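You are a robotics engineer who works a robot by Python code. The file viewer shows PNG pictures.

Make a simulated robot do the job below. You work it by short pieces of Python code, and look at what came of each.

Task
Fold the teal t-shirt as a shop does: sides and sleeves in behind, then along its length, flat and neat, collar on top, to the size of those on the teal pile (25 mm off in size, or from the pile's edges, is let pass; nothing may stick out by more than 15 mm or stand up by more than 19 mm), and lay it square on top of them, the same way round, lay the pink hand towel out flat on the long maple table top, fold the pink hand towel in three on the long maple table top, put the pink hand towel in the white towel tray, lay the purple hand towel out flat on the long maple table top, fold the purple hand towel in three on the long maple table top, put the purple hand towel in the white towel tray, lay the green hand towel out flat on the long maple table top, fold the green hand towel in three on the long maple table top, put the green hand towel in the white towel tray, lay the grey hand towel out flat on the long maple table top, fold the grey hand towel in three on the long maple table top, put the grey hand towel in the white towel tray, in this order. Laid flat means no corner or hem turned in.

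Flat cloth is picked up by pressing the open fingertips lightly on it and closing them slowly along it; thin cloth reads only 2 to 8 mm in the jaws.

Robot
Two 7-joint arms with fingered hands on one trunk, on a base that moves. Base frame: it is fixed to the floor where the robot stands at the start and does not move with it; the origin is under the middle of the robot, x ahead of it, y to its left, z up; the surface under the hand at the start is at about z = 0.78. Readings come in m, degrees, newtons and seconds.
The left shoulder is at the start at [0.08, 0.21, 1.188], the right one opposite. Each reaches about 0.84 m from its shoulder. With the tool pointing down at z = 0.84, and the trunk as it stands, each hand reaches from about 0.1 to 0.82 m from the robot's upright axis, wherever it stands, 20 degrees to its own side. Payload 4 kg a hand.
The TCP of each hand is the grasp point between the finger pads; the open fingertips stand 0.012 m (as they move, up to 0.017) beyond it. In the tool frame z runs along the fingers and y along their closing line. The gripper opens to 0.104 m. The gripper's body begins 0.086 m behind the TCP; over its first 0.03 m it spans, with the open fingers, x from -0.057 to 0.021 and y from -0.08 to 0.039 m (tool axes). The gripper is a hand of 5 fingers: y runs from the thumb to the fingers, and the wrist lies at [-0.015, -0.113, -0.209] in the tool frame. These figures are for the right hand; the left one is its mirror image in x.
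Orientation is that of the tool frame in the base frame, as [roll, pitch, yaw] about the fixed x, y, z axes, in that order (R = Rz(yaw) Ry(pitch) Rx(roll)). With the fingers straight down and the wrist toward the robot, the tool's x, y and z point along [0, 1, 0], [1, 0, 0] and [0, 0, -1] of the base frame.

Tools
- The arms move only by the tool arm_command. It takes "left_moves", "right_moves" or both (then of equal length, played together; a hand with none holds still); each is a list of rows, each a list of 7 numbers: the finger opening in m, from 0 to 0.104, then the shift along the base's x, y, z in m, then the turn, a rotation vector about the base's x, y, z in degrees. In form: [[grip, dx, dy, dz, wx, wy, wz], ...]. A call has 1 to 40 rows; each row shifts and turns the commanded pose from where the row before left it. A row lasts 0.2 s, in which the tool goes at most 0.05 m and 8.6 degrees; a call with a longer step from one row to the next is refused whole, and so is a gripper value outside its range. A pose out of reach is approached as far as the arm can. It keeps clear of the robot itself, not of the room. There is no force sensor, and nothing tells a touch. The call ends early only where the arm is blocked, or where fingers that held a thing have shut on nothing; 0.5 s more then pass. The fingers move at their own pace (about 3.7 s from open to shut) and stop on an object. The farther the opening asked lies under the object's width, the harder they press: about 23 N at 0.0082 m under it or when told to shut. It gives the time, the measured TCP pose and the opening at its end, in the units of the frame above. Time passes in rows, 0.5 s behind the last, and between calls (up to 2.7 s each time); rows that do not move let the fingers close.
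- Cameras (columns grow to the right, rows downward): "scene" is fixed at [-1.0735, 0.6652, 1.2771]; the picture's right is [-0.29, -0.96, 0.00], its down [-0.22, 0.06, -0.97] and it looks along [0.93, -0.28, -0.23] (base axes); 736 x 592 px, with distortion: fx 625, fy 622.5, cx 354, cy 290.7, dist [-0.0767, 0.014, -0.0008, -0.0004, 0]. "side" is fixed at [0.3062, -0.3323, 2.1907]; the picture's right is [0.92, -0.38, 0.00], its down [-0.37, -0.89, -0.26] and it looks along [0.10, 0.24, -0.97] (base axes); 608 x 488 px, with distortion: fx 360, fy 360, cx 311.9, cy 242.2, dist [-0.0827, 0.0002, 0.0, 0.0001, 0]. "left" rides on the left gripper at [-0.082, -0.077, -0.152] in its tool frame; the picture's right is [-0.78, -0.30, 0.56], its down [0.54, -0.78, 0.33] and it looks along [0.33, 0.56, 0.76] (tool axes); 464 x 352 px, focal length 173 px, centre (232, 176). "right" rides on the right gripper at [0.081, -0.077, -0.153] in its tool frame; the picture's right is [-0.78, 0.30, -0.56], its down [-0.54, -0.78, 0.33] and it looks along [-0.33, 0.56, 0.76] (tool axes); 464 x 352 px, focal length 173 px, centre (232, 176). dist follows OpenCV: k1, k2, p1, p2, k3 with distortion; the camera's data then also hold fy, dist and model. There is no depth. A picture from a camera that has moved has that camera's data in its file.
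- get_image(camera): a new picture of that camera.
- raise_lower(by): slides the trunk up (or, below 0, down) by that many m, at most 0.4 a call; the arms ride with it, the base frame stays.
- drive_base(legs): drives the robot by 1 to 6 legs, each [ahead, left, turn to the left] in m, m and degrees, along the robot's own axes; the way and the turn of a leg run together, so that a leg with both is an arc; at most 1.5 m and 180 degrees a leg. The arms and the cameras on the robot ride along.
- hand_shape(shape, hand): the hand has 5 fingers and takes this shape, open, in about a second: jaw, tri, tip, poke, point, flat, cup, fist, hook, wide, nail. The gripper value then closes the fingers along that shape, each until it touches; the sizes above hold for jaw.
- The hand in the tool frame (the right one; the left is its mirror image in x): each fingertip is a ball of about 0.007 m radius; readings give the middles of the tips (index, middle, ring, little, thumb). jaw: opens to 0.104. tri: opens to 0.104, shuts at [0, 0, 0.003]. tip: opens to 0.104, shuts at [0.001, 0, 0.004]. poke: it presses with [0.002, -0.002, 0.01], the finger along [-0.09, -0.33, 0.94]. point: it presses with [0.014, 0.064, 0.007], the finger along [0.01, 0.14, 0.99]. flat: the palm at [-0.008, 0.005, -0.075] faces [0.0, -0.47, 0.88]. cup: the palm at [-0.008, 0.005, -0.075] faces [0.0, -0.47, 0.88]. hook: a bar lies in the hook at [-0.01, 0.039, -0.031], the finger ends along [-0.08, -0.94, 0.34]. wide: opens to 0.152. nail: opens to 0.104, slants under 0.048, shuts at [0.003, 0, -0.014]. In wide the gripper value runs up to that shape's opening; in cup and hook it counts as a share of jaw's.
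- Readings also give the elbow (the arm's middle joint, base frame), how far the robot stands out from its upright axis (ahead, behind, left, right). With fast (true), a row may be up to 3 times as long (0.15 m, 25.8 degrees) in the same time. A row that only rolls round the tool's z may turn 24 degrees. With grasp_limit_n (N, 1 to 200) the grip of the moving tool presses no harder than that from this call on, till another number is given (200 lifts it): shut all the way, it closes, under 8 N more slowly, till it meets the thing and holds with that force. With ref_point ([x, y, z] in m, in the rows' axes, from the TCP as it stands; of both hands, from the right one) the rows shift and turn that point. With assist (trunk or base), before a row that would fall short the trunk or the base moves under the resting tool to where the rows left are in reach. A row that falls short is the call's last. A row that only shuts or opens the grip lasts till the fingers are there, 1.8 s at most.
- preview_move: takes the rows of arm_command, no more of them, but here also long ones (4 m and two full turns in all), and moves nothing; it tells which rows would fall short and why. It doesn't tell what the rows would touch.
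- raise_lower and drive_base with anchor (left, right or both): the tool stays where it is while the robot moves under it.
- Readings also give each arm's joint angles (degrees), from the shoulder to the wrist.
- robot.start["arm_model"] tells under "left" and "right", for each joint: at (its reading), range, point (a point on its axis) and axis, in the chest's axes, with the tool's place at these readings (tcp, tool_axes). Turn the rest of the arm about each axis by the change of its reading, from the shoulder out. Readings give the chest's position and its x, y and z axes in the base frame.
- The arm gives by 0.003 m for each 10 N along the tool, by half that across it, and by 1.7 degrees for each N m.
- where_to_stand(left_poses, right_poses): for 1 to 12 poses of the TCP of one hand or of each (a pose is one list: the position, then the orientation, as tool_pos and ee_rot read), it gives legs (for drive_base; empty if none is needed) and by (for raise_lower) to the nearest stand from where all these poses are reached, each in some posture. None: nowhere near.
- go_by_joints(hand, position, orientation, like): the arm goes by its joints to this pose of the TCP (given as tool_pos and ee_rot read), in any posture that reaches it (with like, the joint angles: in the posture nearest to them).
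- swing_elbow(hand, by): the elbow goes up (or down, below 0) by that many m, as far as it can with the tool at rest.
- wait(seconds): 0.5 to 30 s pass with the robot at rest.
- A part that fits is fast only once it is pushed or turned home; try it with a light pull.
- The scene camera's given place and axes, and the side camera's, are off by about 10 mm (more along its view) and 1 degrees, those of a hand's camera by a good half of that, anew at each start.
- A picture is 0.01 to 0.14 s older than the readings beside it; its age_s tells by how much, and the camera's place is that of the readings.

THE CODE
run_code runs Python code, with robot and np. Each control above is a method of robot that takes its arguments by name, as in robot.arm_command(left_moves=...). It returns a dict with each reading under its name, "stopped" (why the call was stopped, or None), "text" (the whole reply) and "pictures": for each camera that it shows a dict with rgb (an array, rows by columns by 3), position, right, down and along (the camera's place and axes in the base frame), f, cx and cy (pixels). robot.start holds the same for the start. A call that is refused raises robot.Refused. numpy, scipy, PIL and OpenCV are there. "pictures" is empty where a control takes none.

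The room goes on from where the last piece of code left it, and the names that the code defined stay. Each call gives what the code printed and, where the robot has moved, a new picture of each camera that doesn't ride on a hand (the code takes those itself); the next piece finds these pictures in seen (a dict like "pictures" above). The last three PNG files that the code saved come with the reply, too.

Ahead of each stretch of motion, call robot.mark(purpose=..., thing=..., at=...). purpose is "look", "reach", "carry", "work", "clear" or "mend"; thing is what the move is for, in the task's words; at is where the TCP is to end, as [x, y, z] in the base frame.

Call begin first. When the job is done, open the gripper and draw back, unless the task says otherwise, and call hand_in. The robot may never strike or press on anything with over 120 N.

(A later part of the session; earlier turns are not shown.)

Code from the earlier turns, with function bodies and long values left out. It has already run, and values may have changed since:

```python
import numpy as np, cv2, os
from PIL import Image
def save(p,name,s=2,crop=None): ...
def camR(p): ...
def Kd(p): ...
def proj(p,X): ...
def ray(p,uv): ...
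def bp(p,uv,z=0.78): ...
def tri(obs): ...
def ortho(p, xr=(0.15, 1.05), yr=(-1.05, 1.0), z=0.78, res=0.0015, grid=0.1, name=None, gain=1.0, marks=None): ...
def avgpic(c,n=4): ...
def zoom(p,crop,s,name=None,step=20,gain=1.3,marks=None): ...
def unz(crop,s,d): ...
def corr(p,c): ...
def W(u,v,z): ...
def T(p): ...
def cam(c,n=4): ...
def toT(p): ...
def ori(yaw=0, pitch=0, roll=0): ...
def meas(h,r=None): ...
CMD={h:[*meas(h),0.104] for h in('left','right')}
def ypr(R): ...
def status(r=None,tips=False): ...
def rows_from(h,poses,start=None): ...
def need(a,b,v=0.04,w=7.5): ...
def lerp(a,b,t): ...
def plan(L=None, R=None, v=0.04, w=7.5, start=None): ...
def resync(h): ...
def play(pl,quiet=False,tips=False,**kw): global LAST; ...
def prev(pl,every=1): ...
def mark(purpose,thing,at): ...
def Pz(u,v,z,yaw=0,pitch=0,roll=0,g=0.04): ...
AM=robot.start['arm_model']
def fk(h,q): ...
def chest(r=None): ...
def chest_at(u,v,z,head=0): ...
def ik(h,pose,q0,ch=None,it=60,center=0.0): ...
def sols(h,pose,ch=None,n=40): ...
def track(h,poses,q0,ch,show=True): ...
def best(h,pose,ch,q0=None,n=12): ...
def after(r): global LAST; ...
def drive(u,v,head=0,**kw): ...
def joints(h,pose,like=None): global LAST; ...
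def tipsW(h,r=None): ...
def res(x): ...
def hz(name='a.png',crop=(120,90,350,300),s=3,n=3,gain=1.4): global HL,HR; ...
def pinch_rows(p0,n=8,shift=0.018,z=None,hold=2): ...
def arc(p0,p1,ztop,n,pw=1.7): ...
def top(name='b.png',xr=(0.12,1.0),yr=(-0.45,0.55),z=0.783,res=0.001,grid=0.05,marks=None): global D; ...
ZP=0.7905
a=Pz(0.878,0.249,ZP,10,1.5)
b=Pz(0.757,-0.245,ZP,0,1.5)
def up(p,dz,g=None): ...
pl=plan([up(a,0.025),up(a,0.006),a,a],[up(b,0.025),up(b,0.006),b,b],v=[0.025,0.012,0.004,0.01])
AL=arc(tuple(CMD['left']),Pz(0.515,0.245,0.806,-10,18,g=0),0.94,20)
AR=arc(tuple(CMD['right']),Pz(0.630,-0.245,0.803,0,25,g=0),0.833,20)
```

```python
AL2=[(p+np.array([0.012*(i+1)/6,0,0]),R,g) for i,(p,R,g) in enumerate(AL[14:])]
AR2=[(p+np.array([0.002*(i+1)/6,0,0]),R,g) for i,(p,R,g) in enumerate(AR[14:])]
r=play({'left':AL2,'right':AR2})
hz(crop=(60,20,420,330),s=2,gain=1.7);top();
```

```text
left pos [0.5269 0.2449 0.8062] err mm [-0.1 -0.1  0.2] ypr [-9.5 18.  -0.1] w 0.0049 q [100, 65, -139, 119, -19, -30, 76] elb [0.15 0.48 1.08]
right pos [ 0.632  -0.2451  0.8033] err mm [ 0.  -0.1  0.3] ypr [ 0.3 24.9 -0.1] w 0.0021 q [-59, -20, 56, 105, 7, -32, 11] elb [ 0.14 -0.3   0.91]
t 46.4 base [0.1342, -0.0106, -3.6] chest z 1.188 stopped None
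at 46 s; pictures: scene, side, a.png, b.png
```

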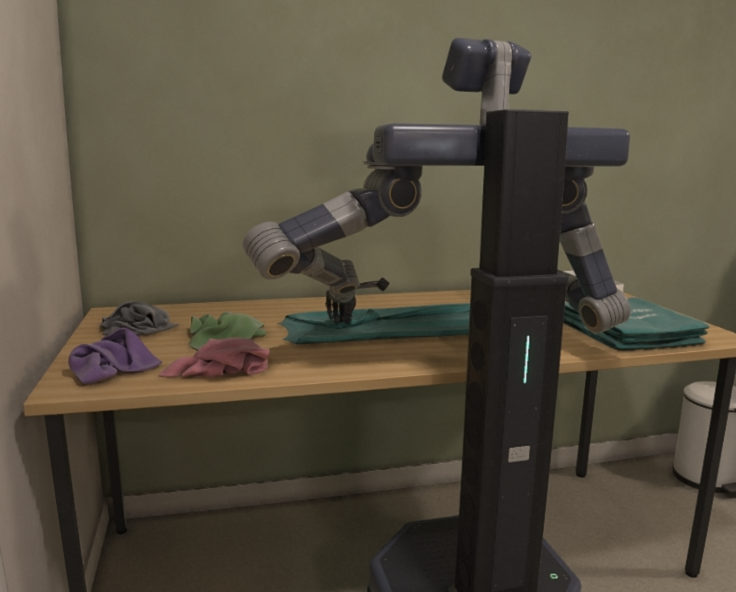

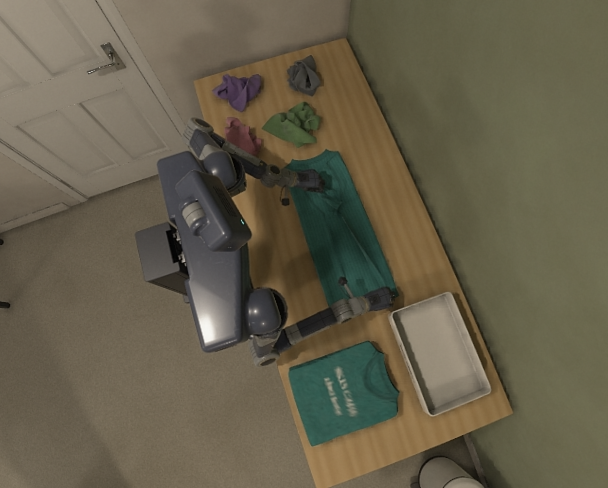

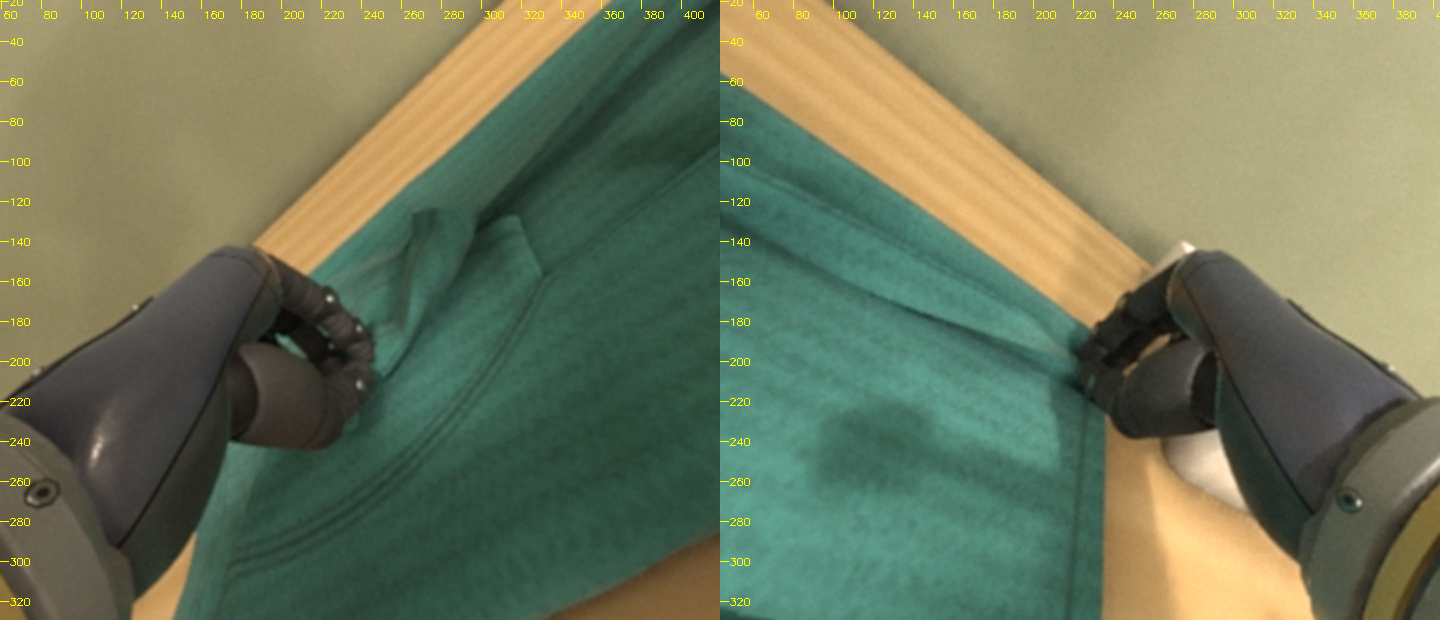

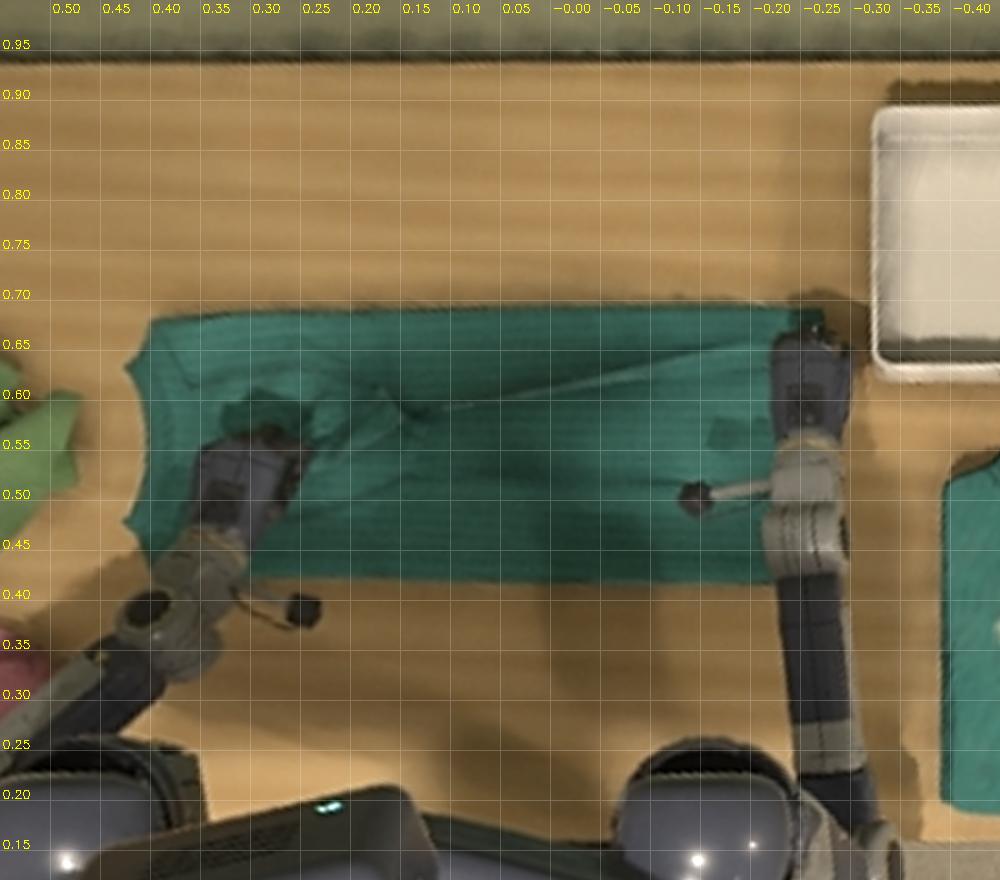

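```python
mark('clear','teal t-shirt, far side',[0.55,-0.243,0.87])
L=[Pz(0.525,0.245,0.807,-10,11,g=0.014),Pz(0.52,0.245,0.807,-10,4,g=0.026),Pz(0.505,0.245,0.8065,-10,-4,g=0.034),Pz(0.425,0.256,0.8055,-10,-7,g=0.034),Pz(0.43,0.256,0.83,-8,-6,g=0.034),Pz(0.47,0.256,0.88,-5,-4,g=0.04)]
Rr=[Pz(0.630,-0.245,0.803,0,18,g=0.014),Pz(0.626,-0.245,0.802,0,10,g=0.026),Pz(0.618,-0.245,0.802,0,2,g=0.034),Pz(0.555,-0.245,0.8015,0,-5,g=0.034),Pz(0.555,-0.245,0.83,0,-5,g=0.034),Pz(0.56,-0.245,0.88,0,-4,g=0.04)]
r=play(plan(L,Rr,v=[0.003,0.003,0.008,0.012,0.02,0.03]))
hz(crop=(60,20,420,330),s=2,gain=1.7);top();
S=cam('scene',6);zoom(S,(270,285,480,355),6,'c.png',gain=1.8);
```

```text
left pos [0.4698 0.2571 0.8797] err mm [-0.2  1.1 -0.3] ypr [-5.1 -4.2 -0.2] w 0.0385 q [81, 102, -127, 135, 30, -41, 79] elb [0.25 0.5  1.26]
right pos [ 0.5599 -0.2445  0.8802] err mm [-0.1  0.5  0.2] ypr [-0.2 -4.3 -0.1] w 0.0392 q [-104, -30, 102, 120, 24, -90, 17] elb [ 0.23 -0.36  0.93]
t 50.9 base [0.1342, -0.0106, -3.6] chest z 1.1884 stopped None
at 51 s; pictures: scene, side, a.png, b.png, c.png
```

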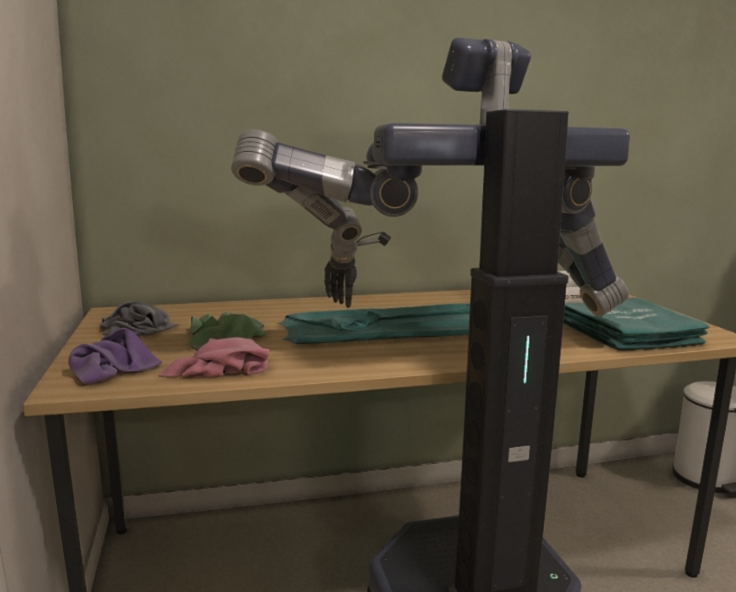

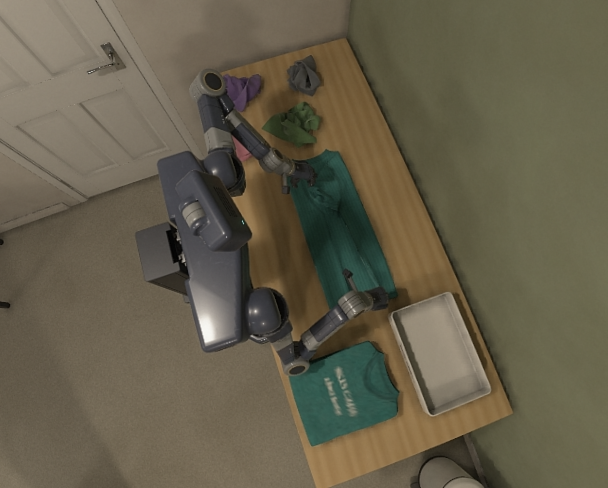

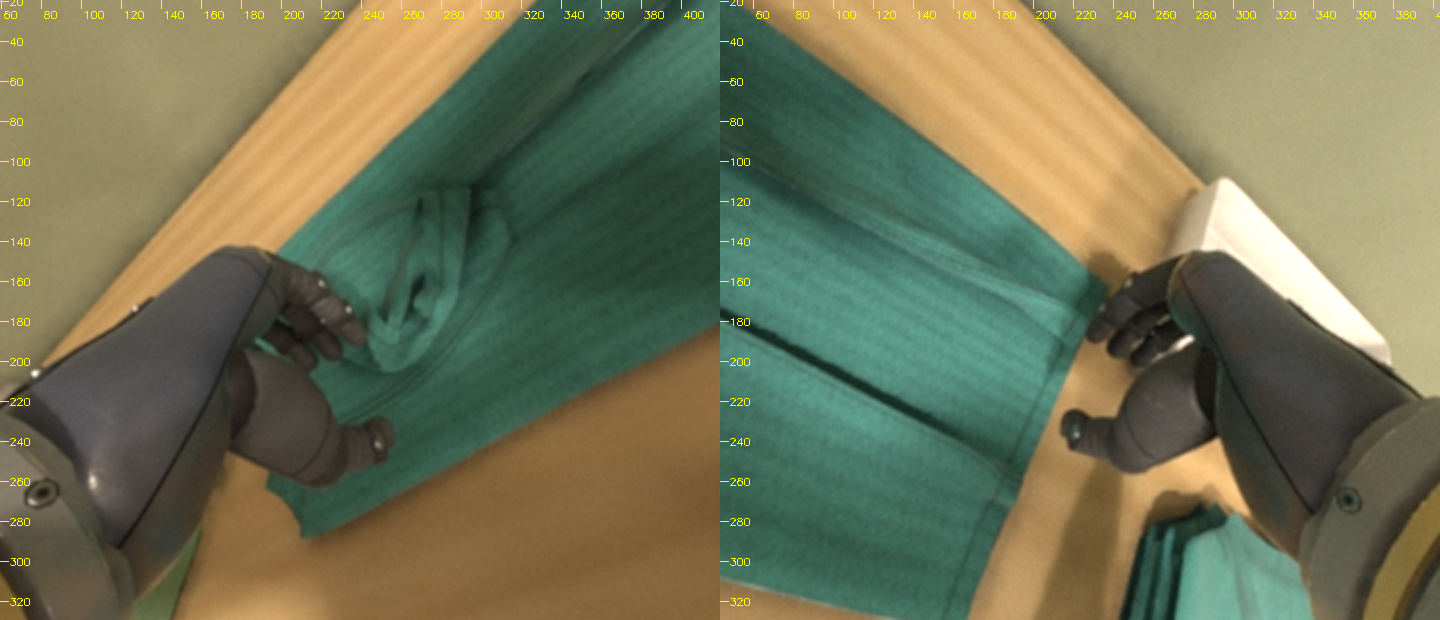

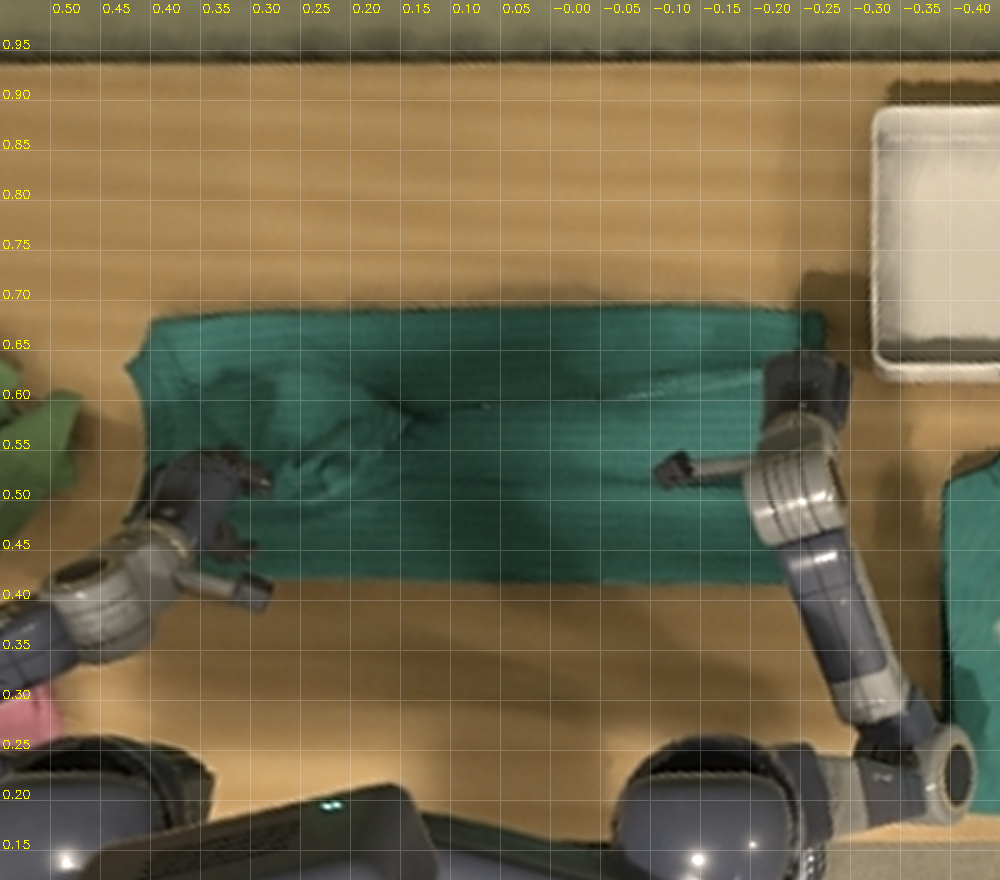

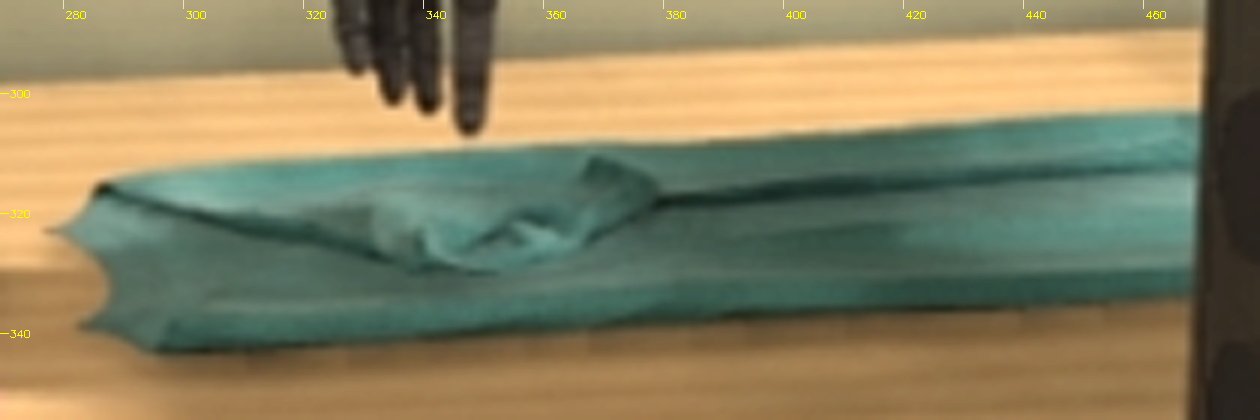

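```python
HL=cam('left',10);HR=cam('right',10)
def enh(im,lo=1,hi=99.5):
    g=im.astype(float); a,b=np.percentile(g[...,1],[lo,hi]); return np.clip((g-a*0.8)/(b-a*0.8)*255,0,255).astype(np.uint8)
Image.fromarray(enh(zoom(HL,(190,80,340,230),7,gain=1,step=0))).save('a.png')
Image.fromarray(enh(zoom(HR,(0,40,250,290),4,gain=1,step=0),1,85)).save('b.png')
Image.fromarray(np.hstack([enh(ortho(toT(HL),(0.42,0.72),(0.07,0.37),z=0.795,res=0.0005,grid=0.05),1,97),enh(ortho(toT(HR),(0.42,0.72),(-0.3,0.1),z=0.792,res=0.0005,grid=0.05),5,90)])).save('c.png')
```

```text
at 51 s; pictures: a.png, b.png, c.png
```

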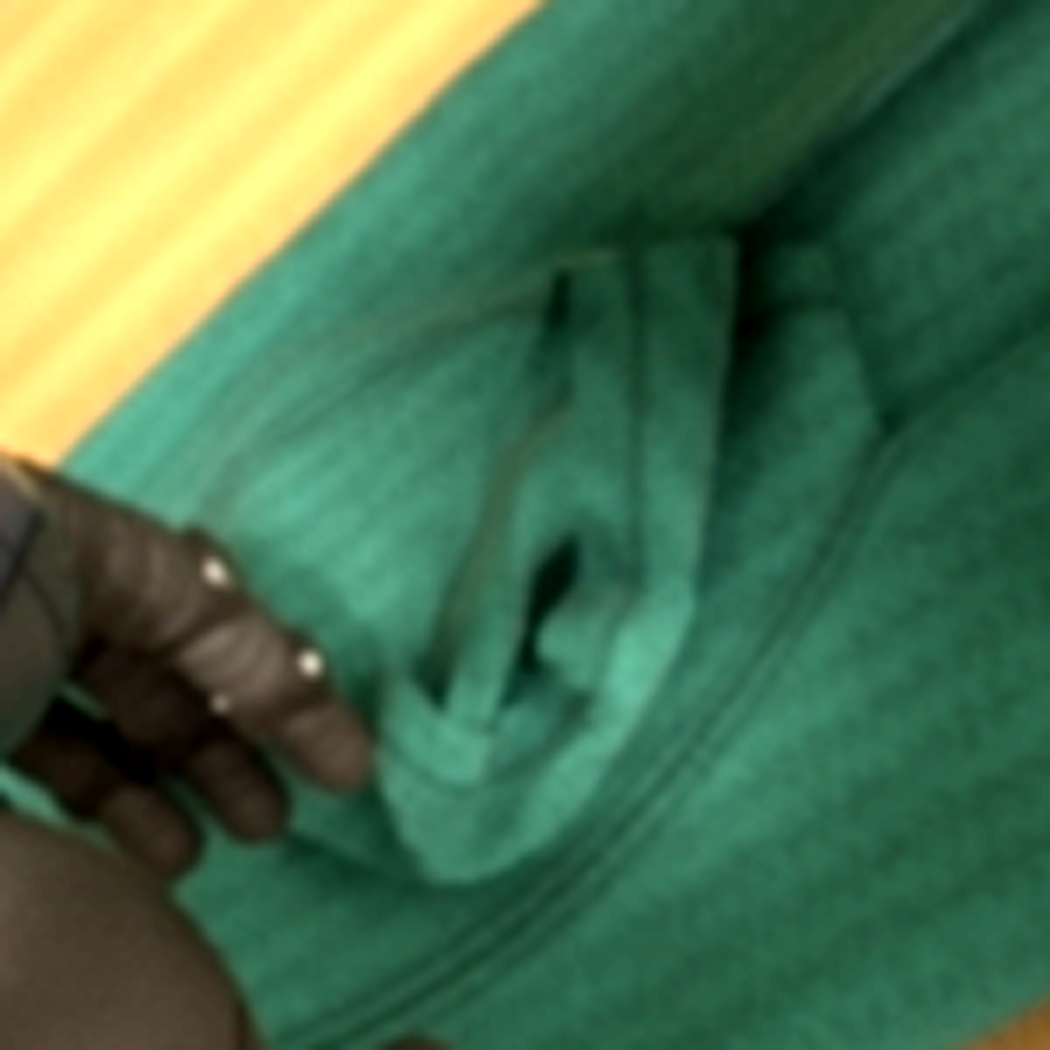

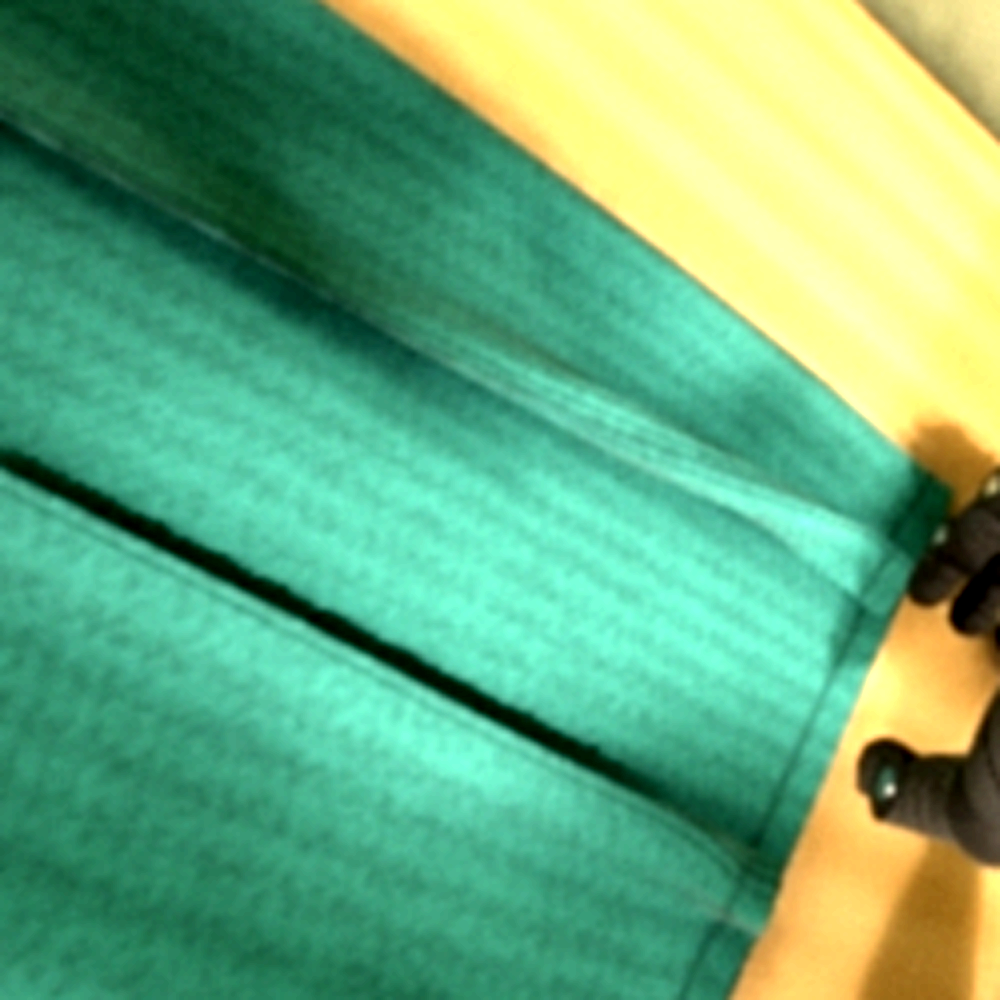

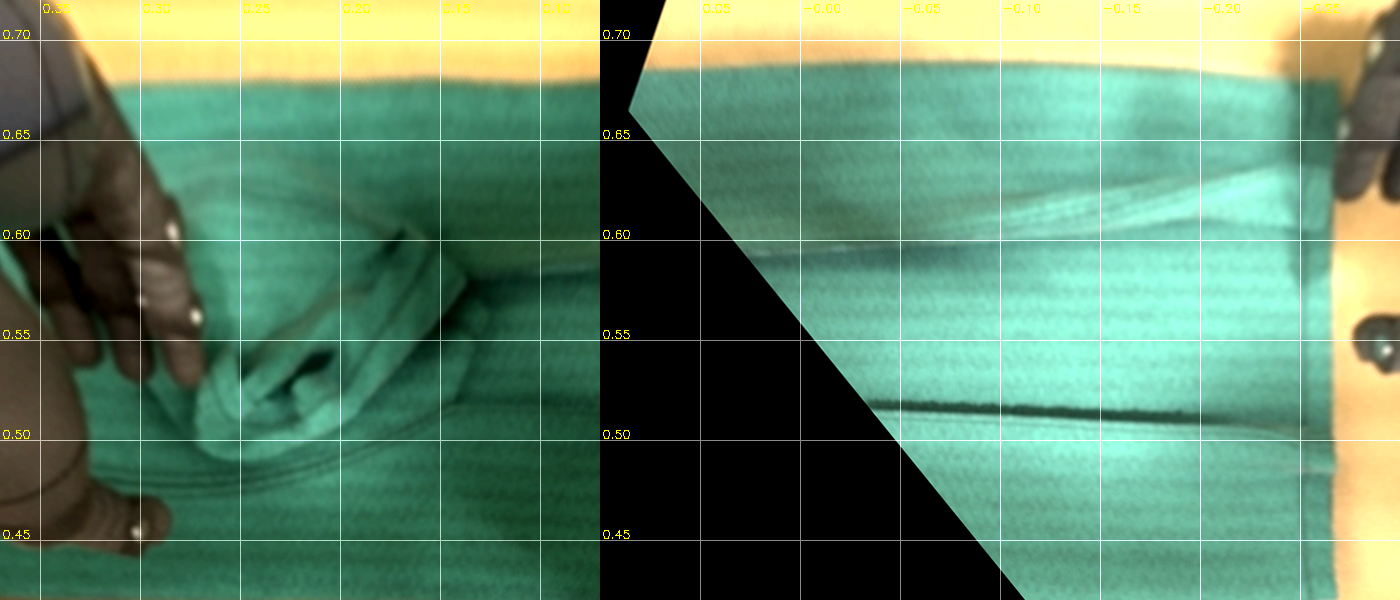

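```python
mark('mend','teal t-shirt, smooth the far cuff',[0.47,0.15,0.803])
d=np.array([np.cos(np.radians(32)),np.sin(np.radians(32)),0])
s0=np.array([0.585,0.222,0]);
def Q(t,z,g=0.012,pitch=-8): return Pz(*(s0-d*t)[:2],z,28,pitch,g=g)
L=[Q(0.01,0.845),Q(-0.005,0.82),Q(0,0.8035),Q(0.125,0.803),Q(0.125,0.83,g=0.02),Pz(0.48,0.22,0.885,10,-4,g=0.04)]
pl=plan(L,v=[0.03,0.015,0.008,0.012,0.02,0.03])
r=prev(pl)
if 'every row' in r['text']:
    r=play(pl)
    HL=cam('left',8);S=cam('scene',6)
    Image.fromarray(enh(ortho(toT(HL),(0.40,0.72),(0.03,0.40),z=0.795,res=0.0005,grid=0.05),1,90)).save('a.png')
    zoom(S,(270,285,480,355),6,'c.png',gain=1.8);
```

```text
26 rows, every 1 : every row is in reach
left fingertips at the last pose, as now bent (base frame): [[0.52, 0.187, 0.88], [0.518, 0.204, 0.88], [0.517, 0.22, 0.884], [0.518, 0.236, 0.896], [0.465, 0.187, 0.885]]
left pos [0.4794 0.2211 0.8853] err mm [-0.6  1.1  0.3] ypr [10.  -3.9  0.1] w 0.0388 q [66, 94, -122, 137, 32, -68, 100] elb [0.32 0.49 1.22]
right pos [ 0.5594 -0.2445  0.8804] err mm [-0.6  0.5  0.4] ypr [-0.1 -4.3 -0.1] w 0.0392 q [-104, -30, 102, 120, 24, -91, 17] elb [ 0.23 -0.36  0.93]
t 56.6 base [0.1342, -0.0106, -3.6] chest z 1.1872 stopped None
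at 57 s; pictures: scene, side, a.png, c.png
```

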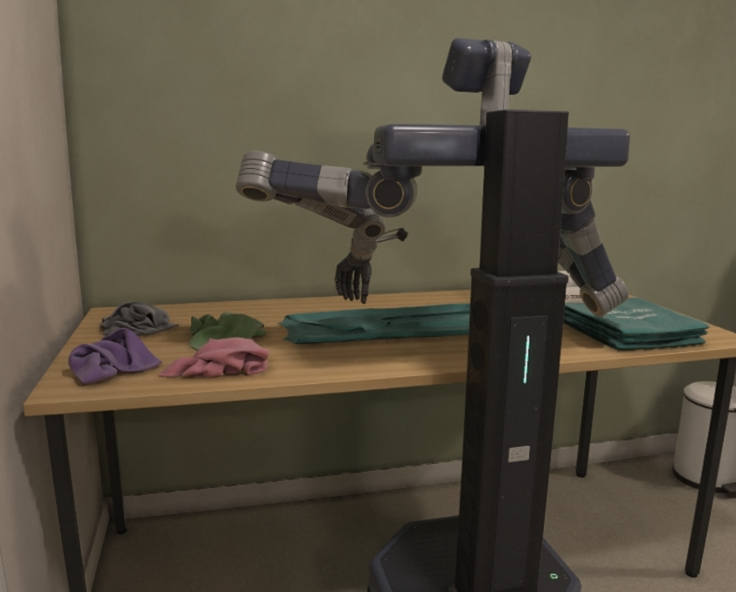

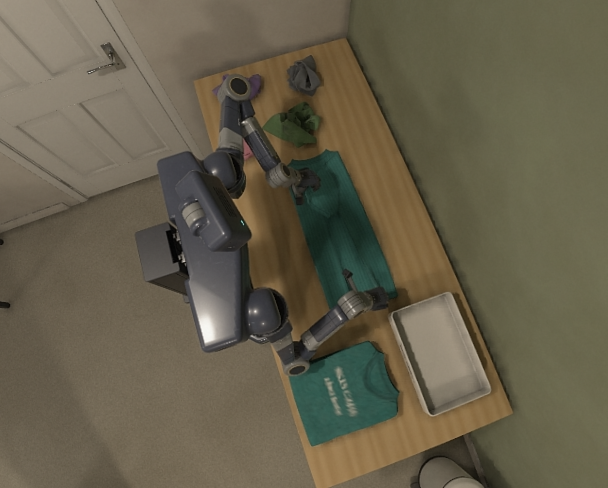

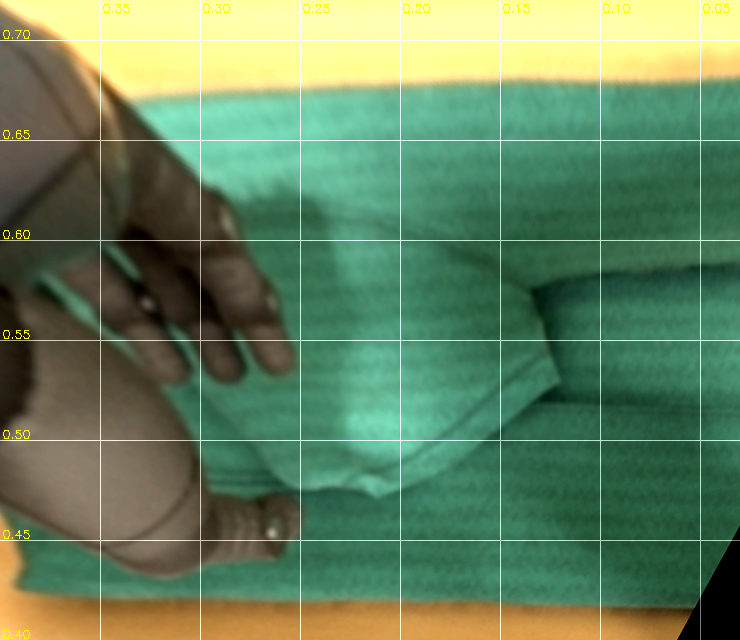

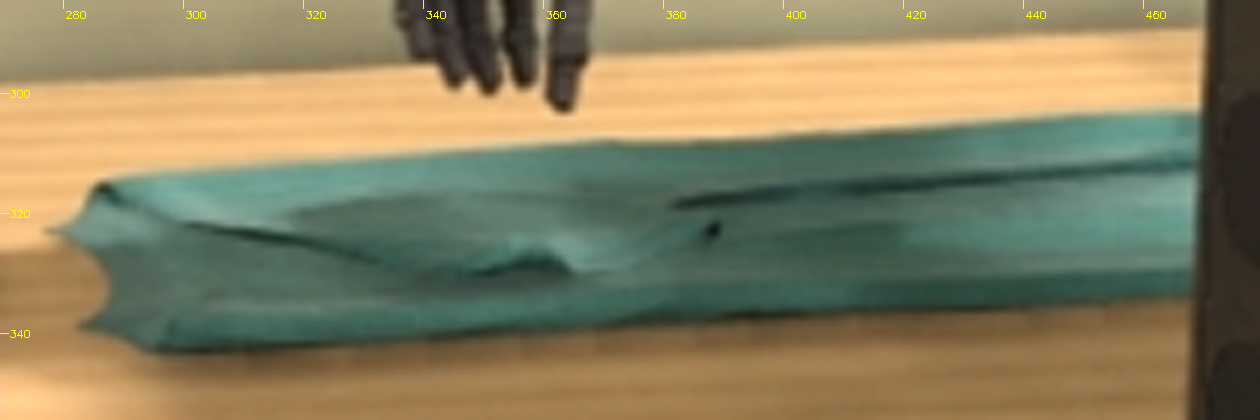

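```python
def margin(h,q):
    rg=np.array(AM[h]['range']); return np.min(np.minimum(q-rg[:,0],rg[:,1]-q))
def bestq(h,pose,ch,seeds=None):
    sg=1 if h=='left' else -1; b=(-999,None,None)
    for q1,q2,q3 in seeds or [(85,65,-105),(50,75,-85),(10,75,-80),(-25,75,-70)]:
        q,e,pts=ik(h,pose,[q1,q2,q3,90,55,-65,40*sg],ch,it=50,center=0.1)
        m=margin(h,q) if e<0.002 else -e*1000
        if m>b[0]: b=(m,q,pts)
    return b
def show(h,poses,ch):
    for p in poses:
        m,q,pts=bestq(h,p,ch); print('  ',h[0],np.round(p[0],2),'m',round(m),np.round(q).astype(int),'elb',np.round(pts[3],2))
LS=[Pz(0.44,-0.236,0.795,80),Pz(0.44,-0.03,1.0,82,-8)];LE=[Pz(0.44,0.15,1.0,82,-8),Pz(0.445,0.316,0.815,85,-20)]
RS=[Pz(0.66,-0.236,0.795,98),Pz(0.66,-0.03,1.0,96,-8)];RE=[Pz(0.66,0.15,1.0,96,-8),Pz(0.655,0.316,0.815,95,-20)]
for hd,v0,z in((30,-0.2,1.188),(45,-0.25,1.188),(45,-0.2,1.25)):
    print(hd,v0,z); ch=chest_at(0.13,v0,z,hd); show('left',LS,ch);show('right',RS,ch)
    ch=chest_at(0.13,v0+0.2,z,hd); show('left',LE,ch);show('right',RE,ch)
print('opposite yaws')
ch=chest_at(0.14,0.1,1.188,15)
show('left',[Pz(0.445,-0.236,0.795,-90),Pz(0.445,0.06,1.02,-90,10),Pz(0.445,0.316,0.815,-90,20)],ch)
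show('right',[Pz(0.66,-0.236,0.795,90),Pz(0.66,0.06,1.02,90,-8),Pz(0.655,0.316,0.815,90,-15)],ch)
```

```text
30 -0.2 1.188
   l [ 0.44 -0.24  0.8 ] m 9 [  73  -57 -110   55  -87  -96  106] elb [ 0.13 -0.23  1.02]
   l [ 0.44 -0.03  1.  ] m 13 [  -2  111 -100  102   96 -102  152] elb [0.33 0.17 1.3 ]
   r [ 0.66 -0.24  0.8 ] m 31 [ 76  52 -86  82  86 -73 -69] elb [ 0.45 -0.53  1.  ]
   r [ 0.66 -0.03  1.  ] m 35 [ 34  81 -72  76  90 -80 -27] elb [ 0.6  -0.39  1.14]
   l [0.44 0.15 1.  ] m 12 [  -6  112 -101  100   97 -102  154] elb [0.34 0.35 1.3 ]
   l [0.44 0.32 0.82] m 19 [ 34  63 -97  97  48 -96 120] elb [0.19 0.47 1.06]
   r [0.66 0.15 1.  ] m 35 [ 38  81 -72  79  91 -80 -27] elb [ 0.59 -0.2   1.14]
   r [0.66 0.32 0.82] m 20 [ -9  71 -61  22  67 -69 -39] elb [0.53 0.02 1.08]
45 -0.25 1.188
   l [ 0.44 -0.24  0.8 ] m 11 [  67  -55 -111   57  -86  -91   97] elb [ 0.11 -0.28  1.01]
   l [ 0.44 -0.03  1.  ] m 14 [  -8  108 -100   93   87 -101  136] elb [0.25 0.14 1.28]
   r [ 0.66 -0.24  0.8 ] m 11 [  96   63 -102   89   97  -60  -67] elb [ 0.49 -0.57  1.05]
   r [ 0.66 -0.03  1.  ] m 36 [ 51  81 -72  83  89 -79 -21] elb [ 0.63 -0.39  1.13]
   l [0.44 0.15 1.  ] m 14 [ -12  108 -100   93   89 -101  138] elb [0.27 0.32 1.29]
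   l [0.44 0.32 0.82] m 25 [ 16  65 -90  80  49 -90 105] elb [0.15 0.4  1.06]
   r [0.66 0.15 1.  ] m 36 [ 54  81 -73  86  90 -79 -21] elb [ 0.62 -0.21  1.13]
   r [0.66 0.32 0.82] m 32 [  9  67 -62  34  63 -71 -31] elb [0.57 0.   1.06]
45 -0.2 1.25
   l [ 0.44 -0.24  0.8 ] m 14 [ -70   58  -75   34   37 -101  141] elb [ 0.28 -0.09  1.09]
   l [ 0.44 -0.03  1.  ] m 16 [ -18   99 -104   91   82  -99  144] elb [0.29 0.15 1.3 ]
   r [ 0.66 -0.24  0.8 ] m 10 [  97   67 -117   80  112  -50  -85] elb [ 0.49 -0.53  1.14]
   r [ 0.66 -0.03  1.  ] m 40 [ 61  73 -78  90  85 -75 -26] elb [ 0.6  -0.39  1.16]
   l [0.44 0.15 1.  ] m 16 [ -22   99 -105   89   83  -99  146] elb [0.3  0.34 1.3 ]
   l [0.44 0.32 0.82] m 26 [ 11  54 -89  77  38 -89 109] elb [0.16 0.41 1.07]
   r [0.66 0.15 1.  ] m 39 [ 65  73 -79  93  86 -76 -27] elb [ 0.6  -0.21  1.16]
   r [0.66 0.32 0.82] m 41 [ 18  58 -67  43  61 -66 -31] elb [0.57 0.   1.09]
opposite yaws
   l [ 0.44 -0.24  0.8 ] m 30 [-54  67 -79  32  85 -42 -27] elb [0.39 0.16 1.07]
   l [0.44 0.06 1.02] m 39 [ 14  70 -70 108  89 -69 -17] elb [0.4  0.47 1.08]
   l [0.44 0.32 0.82] m 37 [ 69  51 -98  87 109 -78 -92] elb [0.17 0.56 1.  ]
   r [ 0.66 -0.24  0.8 ] m 30 [  77   65  -87   54  104  -84 -103] elb [ 0.38 -0.33  1.06]
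   r [0.66 0.06 1.02] m 31 [ 47  85 -73  86 101 -84 -37] elb [ 0.51 -0.26  1.15]
   r [0.66 0.32 0.82] m 39 [ -7  65 -64  41  67 -68 -35] elb [ 0.53 -0.    1.05]
at 57 s; pictures: none, as the robot has not moved
```

```python
mark('reach','teal t-shirt, hem corners',[0.652,-0.22,0.93])
r=play(plan([Pz(0.50,0.19,0.93,-10,0,g=0.045)],[Pz(0.56,-0.26,0.94,15,0,g=0.045)]),quiet=True)
drive(0.14,0.10,15)
pr=Pz(0.652,-0.215,0.93,90,0,g=0.045)
m,q,pts=bestq('right',pr,chest()); print(m,q)
joints('right',pr,q);
```

```text
left pos [0.429  0.3826 0.9305] err mm [0. 0. 0.] ypr [5.6 0.  0.2] w 0.0444 q [70, 98, -110, 138, 42, -56, 76] elb [0.16 0.62 1.23]
right pos [ 0.6056 -0.0361  0.9408] err mm [0. 0. 0.] ypr [30.3 -0.1 -0.1] w 0.0444 q [-101, -46, 108, 122, 50, -87, 8] elb [ 0.34 -0.28  0.98]
t 59.8 base [0.134, 0.0922, 11.5] chest z 1.1873 stopped None
base T [0.128 0.1   0.   ]
23.76439250189344 [ 80.13107342  77.98115748 -82.18989894  67.10501723 112.8384538
 -91.2356075  -87.68977282]
left pos [0.4295 0.3811 0.9309] err mm [ 0.5 -1.6  0.4] ypr [ 5.5 -0.   0.3] w 0.0444 q [70, 98, -110, 138, 42, -56, 76] elb [0.16 0.62 1.24]
right pos [ 0.652  -0.2155  0.9298] err mm [ 0.  -0.5 -0.2] ypr [90.1 -0.1 -0.1] w 0.0444 q [81, 79, -83, 68, 114, -91, -88] elb [ 0.37 -0.35  1.13]
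t 67.5 base [0.134, 0.0922, 11.5] chest z 1.187 stopped None
at 67 s; pictures: scene, side
```

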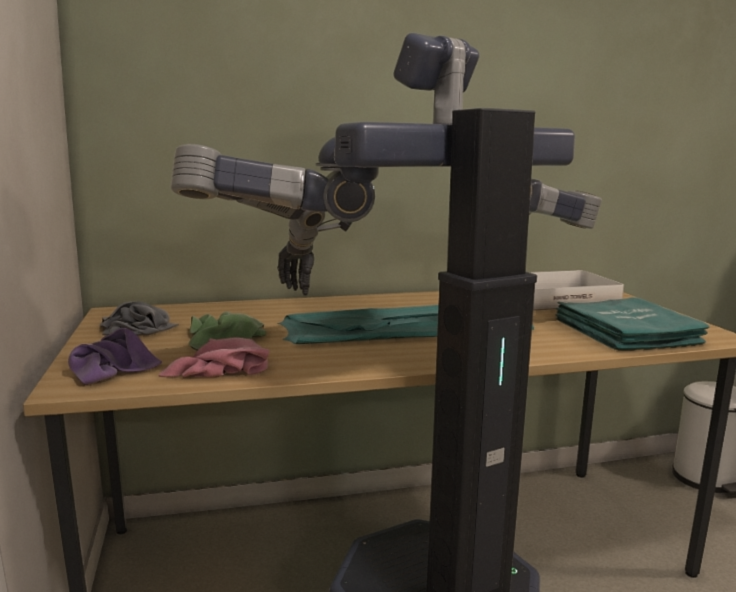

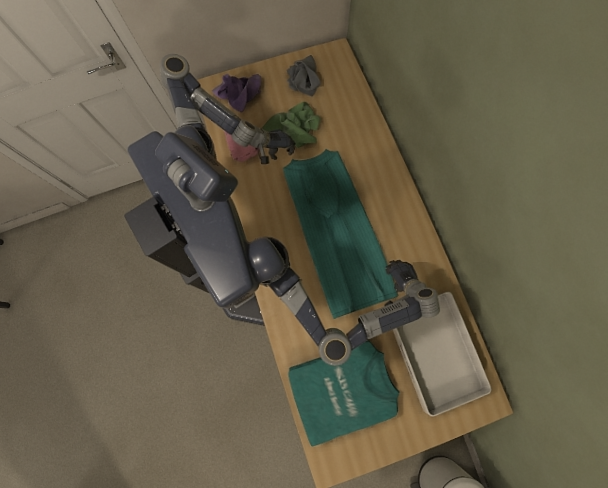

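```python
top('a.png',xr=(0.35,0.75),yr=(-0.35,0.5),z=0.79,res=0.0007)
HL=cam('left',6);HR=cam('right',6)
Image.fromarray(np.hstack([ortho(toT(HL),(0.38,0.72),(0.15,0.5),z=0.788,res=0.0005,grid=0.05,gain=1.6),ortho(toT(HR),(0.38,0.72),(-0.33,0.0),z=0.788,res=0.0005,grid=0.05,gain=1.8)])).save('b.png')
a=Pz(0.445,-0.2335,0.7925,-90,4,g=0.045);b=Pz(0.652,-0.2335,0.7925,90,1.5,g=0.045)
pl=plan([Pz(0.445,-0.17,0.88,-85,2,g=0.045),up(a,0.03),a],[None,up(b,0.03),b])
pl['left']+=arc(a,Pz(0.445,0.32,0.815,-90,20,g=0),1.02,24);pl['right']+=arc(b,Pz(0.652,0.31,0.815,90,-15,g=0),1.02,24)
r=prev(pl)
```

```text
42 rows, every 2 : every row is in reach
left fingertips at the last pose, as now bent (base frame): [[0.457, 0.262, 0.822], [0.474, 0.262, 0.822], [0.491, 0.261, 0.826], [0.506, 0.262, 0.838], [0.466, 0.318, 0.802]]
right fingertips at the last pose, as now bent (base frame): [[0.666, 0.296, 0.804], [0.683, 0.296, 0.803], [0.699, 0.296, 0.807], [0.715, 0.299, 0.818], [0.669, 0.239, 0.82]]
at 67 s; pictures: scene, side, a.png, b.png
```

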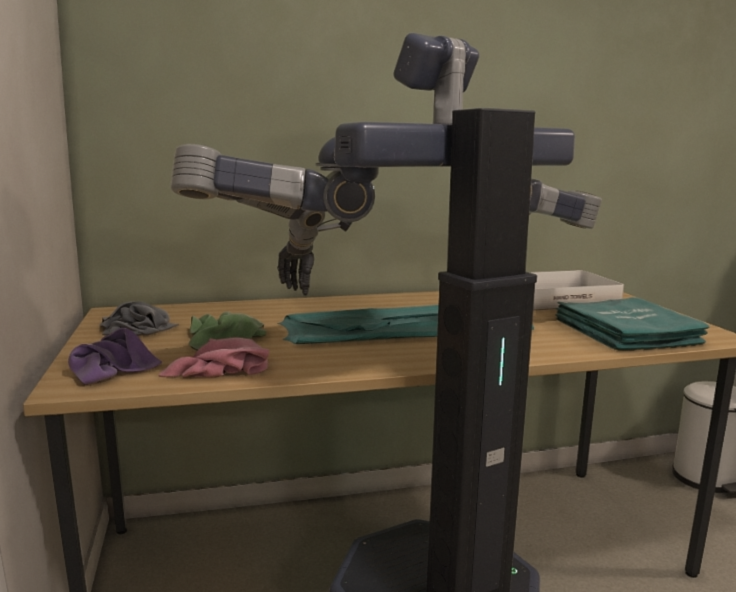

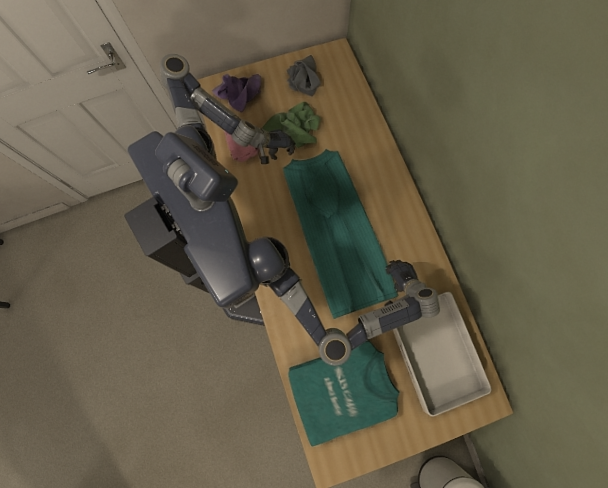

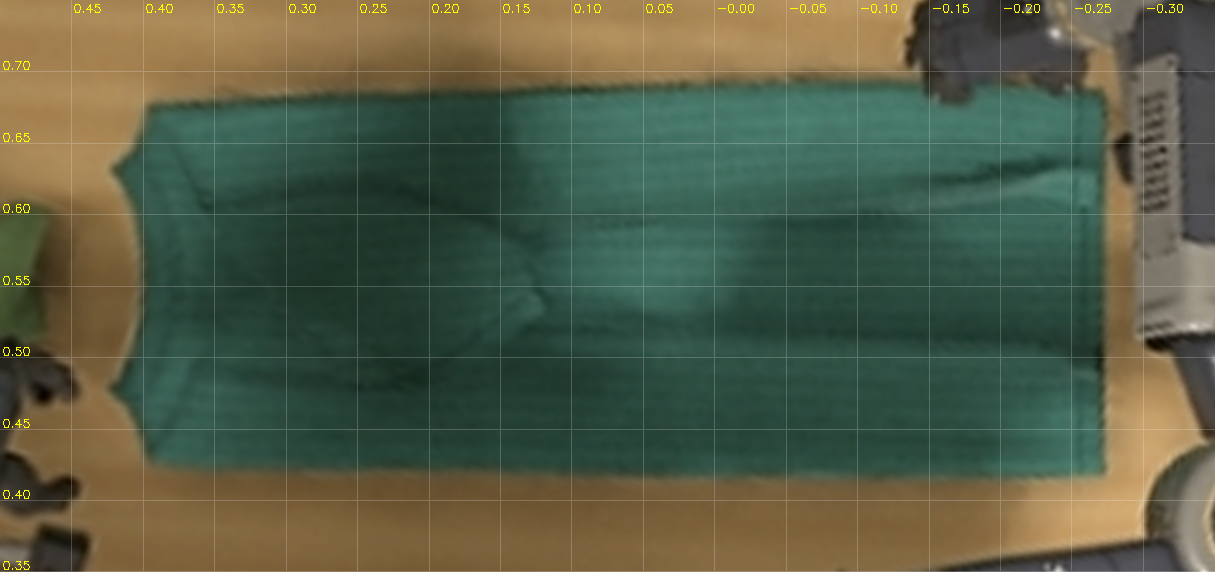

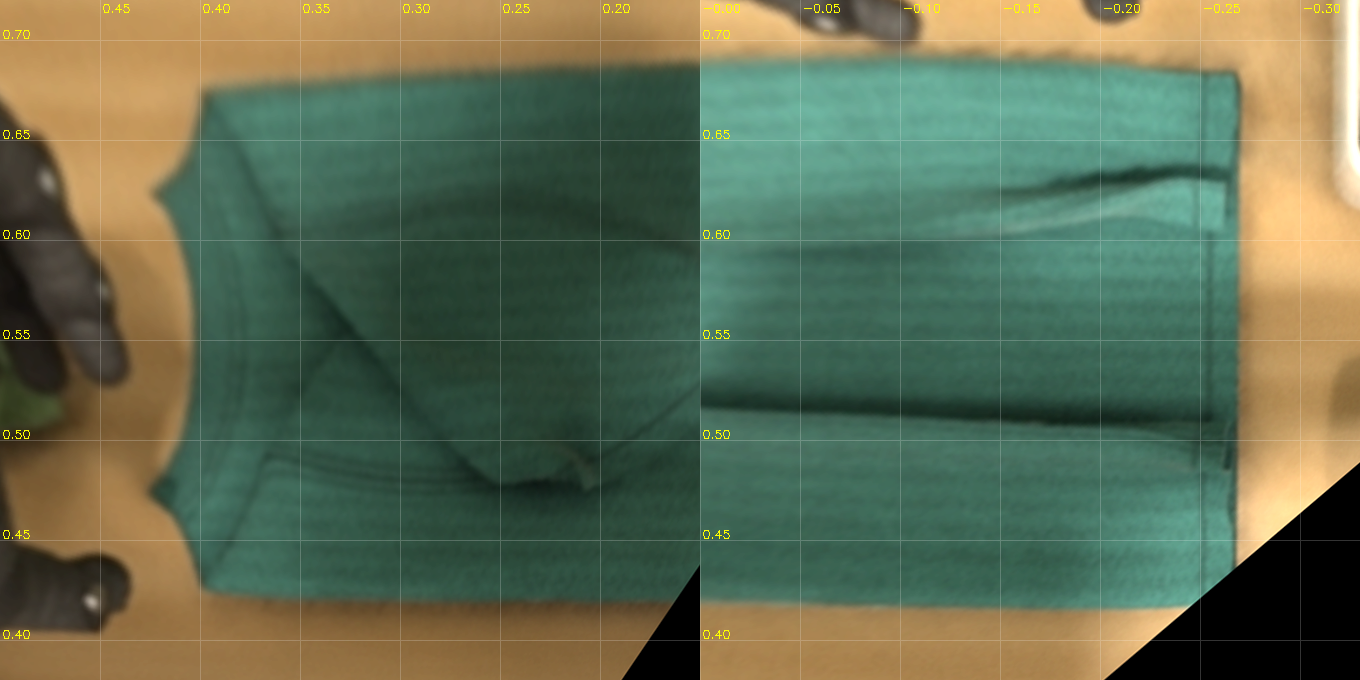

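```python
mark('reach','teal t-shirt, hem corners',[0.654,-0.2335,0.7925])
a=Pz(0.446,-0.2335,0.7925,-90,4,g=0.045);b=Pz(0.654,-0.2335,0.7925,90,1.5,g=0.045)
pl=plan([Pz(0.445,-0.17,0.88,-85,2,g=0.045),up(a,0.03),up(a,0.008),a],[Pz(0.653,-0.225,0.88,90,1,g=0.045),up(b,0.03),up(b,0.008),b],v=[0.045,0.03,0.012,0.004])
r=play(pl,tips=True)
hz('b.png')
pl={'left':pinch_rows(a,9,shift=-0.022),'right':pinch_rows(b,9,shift=0.019)}
r=play(pl,tips=True)
hz()
```

```text
left pos [ 0.4459 -0.2354  0.7959] err mm [-0.1 -1.9  3.4] ypr [-89.7   4.    0.2] w 0.0448 q [-52, 69, -89, 33, 98, -35, -30] elb [0.39 0.17 1.08]
   tips [[-0.0066, 0.0303, 0.0043], [0.0115, 0.0287, 0.0044], [0.0281, 0.03, -0.0001], [0.0431, 0.0316, -0.0125], [0.0004, -0.0304, 0.0032]] low z [0.7867 0.7866 0.7912 0.8037 0.7836]
right pos [ 0.6539 -0.2336  0.7956] err mm [-0.1 -0.1  3.1] ypr [90.2  1.4  0.1] w 0.0455 q [77, 66, -88, 52, 108, -84, -105] elb [ 0.37 -0.33  1.07]
   tips [[0.0062, 0.0291, 0.0046], [-0.0112, 0.0297, 0.0037], [-0.0268, 0.0295, 0.0004], [-0.0429, 0.0306, -0.0116], [-0.0009, -0.0298, 0.0029]] low z [0.7847 0.7856 0.7889 0.8009 0.785 ]
t 71.9 base [0.134, 0.0922, 11.5] chest z 1.1867 stopped None
left pos [ 0.4464 -0.2146  0.7947] err mm [ 0.4 -3.1  2.2] ypr [-89.8   4.4   0.1] w 0.0077 q [-46, 69, -93, 41, 96, -34, -27] elb [0.4  0.2  1.08]
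   tips [[-0.0074, 0.0127, 0.0033], [0.0106, 0.0098, 0.005], [0.0285, 0.0065, -0.0007], [0.0431, 0.0082, -0.0121], [-0.0031, -0.0017, -0.0005]] low z [0.7854 0.7835 0.7889 0.8005 0.7881]
right pos [ 0.6527 -0.2147  0.795 ] err mm [-1.3 -0.2  2.5] ypr [90.2  1.7  0.3] w 0.0095 q [77, 65, -88, 55, 107, -83, -102] elb [ 0.37 -0.33  1.06]
   tips [[0.0042, 0.0135, 0.0039], [-0.0111, 0.0117, 0.0042], [-0.0269, 0.0079, 0.0008], [-0.0425, 0.0078, -0.0114], [0.0025, -0.0034, 0.0002]] low z [0.7845 0.7841 0.7873 0.7994 0.7877]
t 74.6 base [0.134, 0.0922, 11.5] chest z 1.1873 stopped None
at 75 s; pictures: scene, side, b.png, a.png
```

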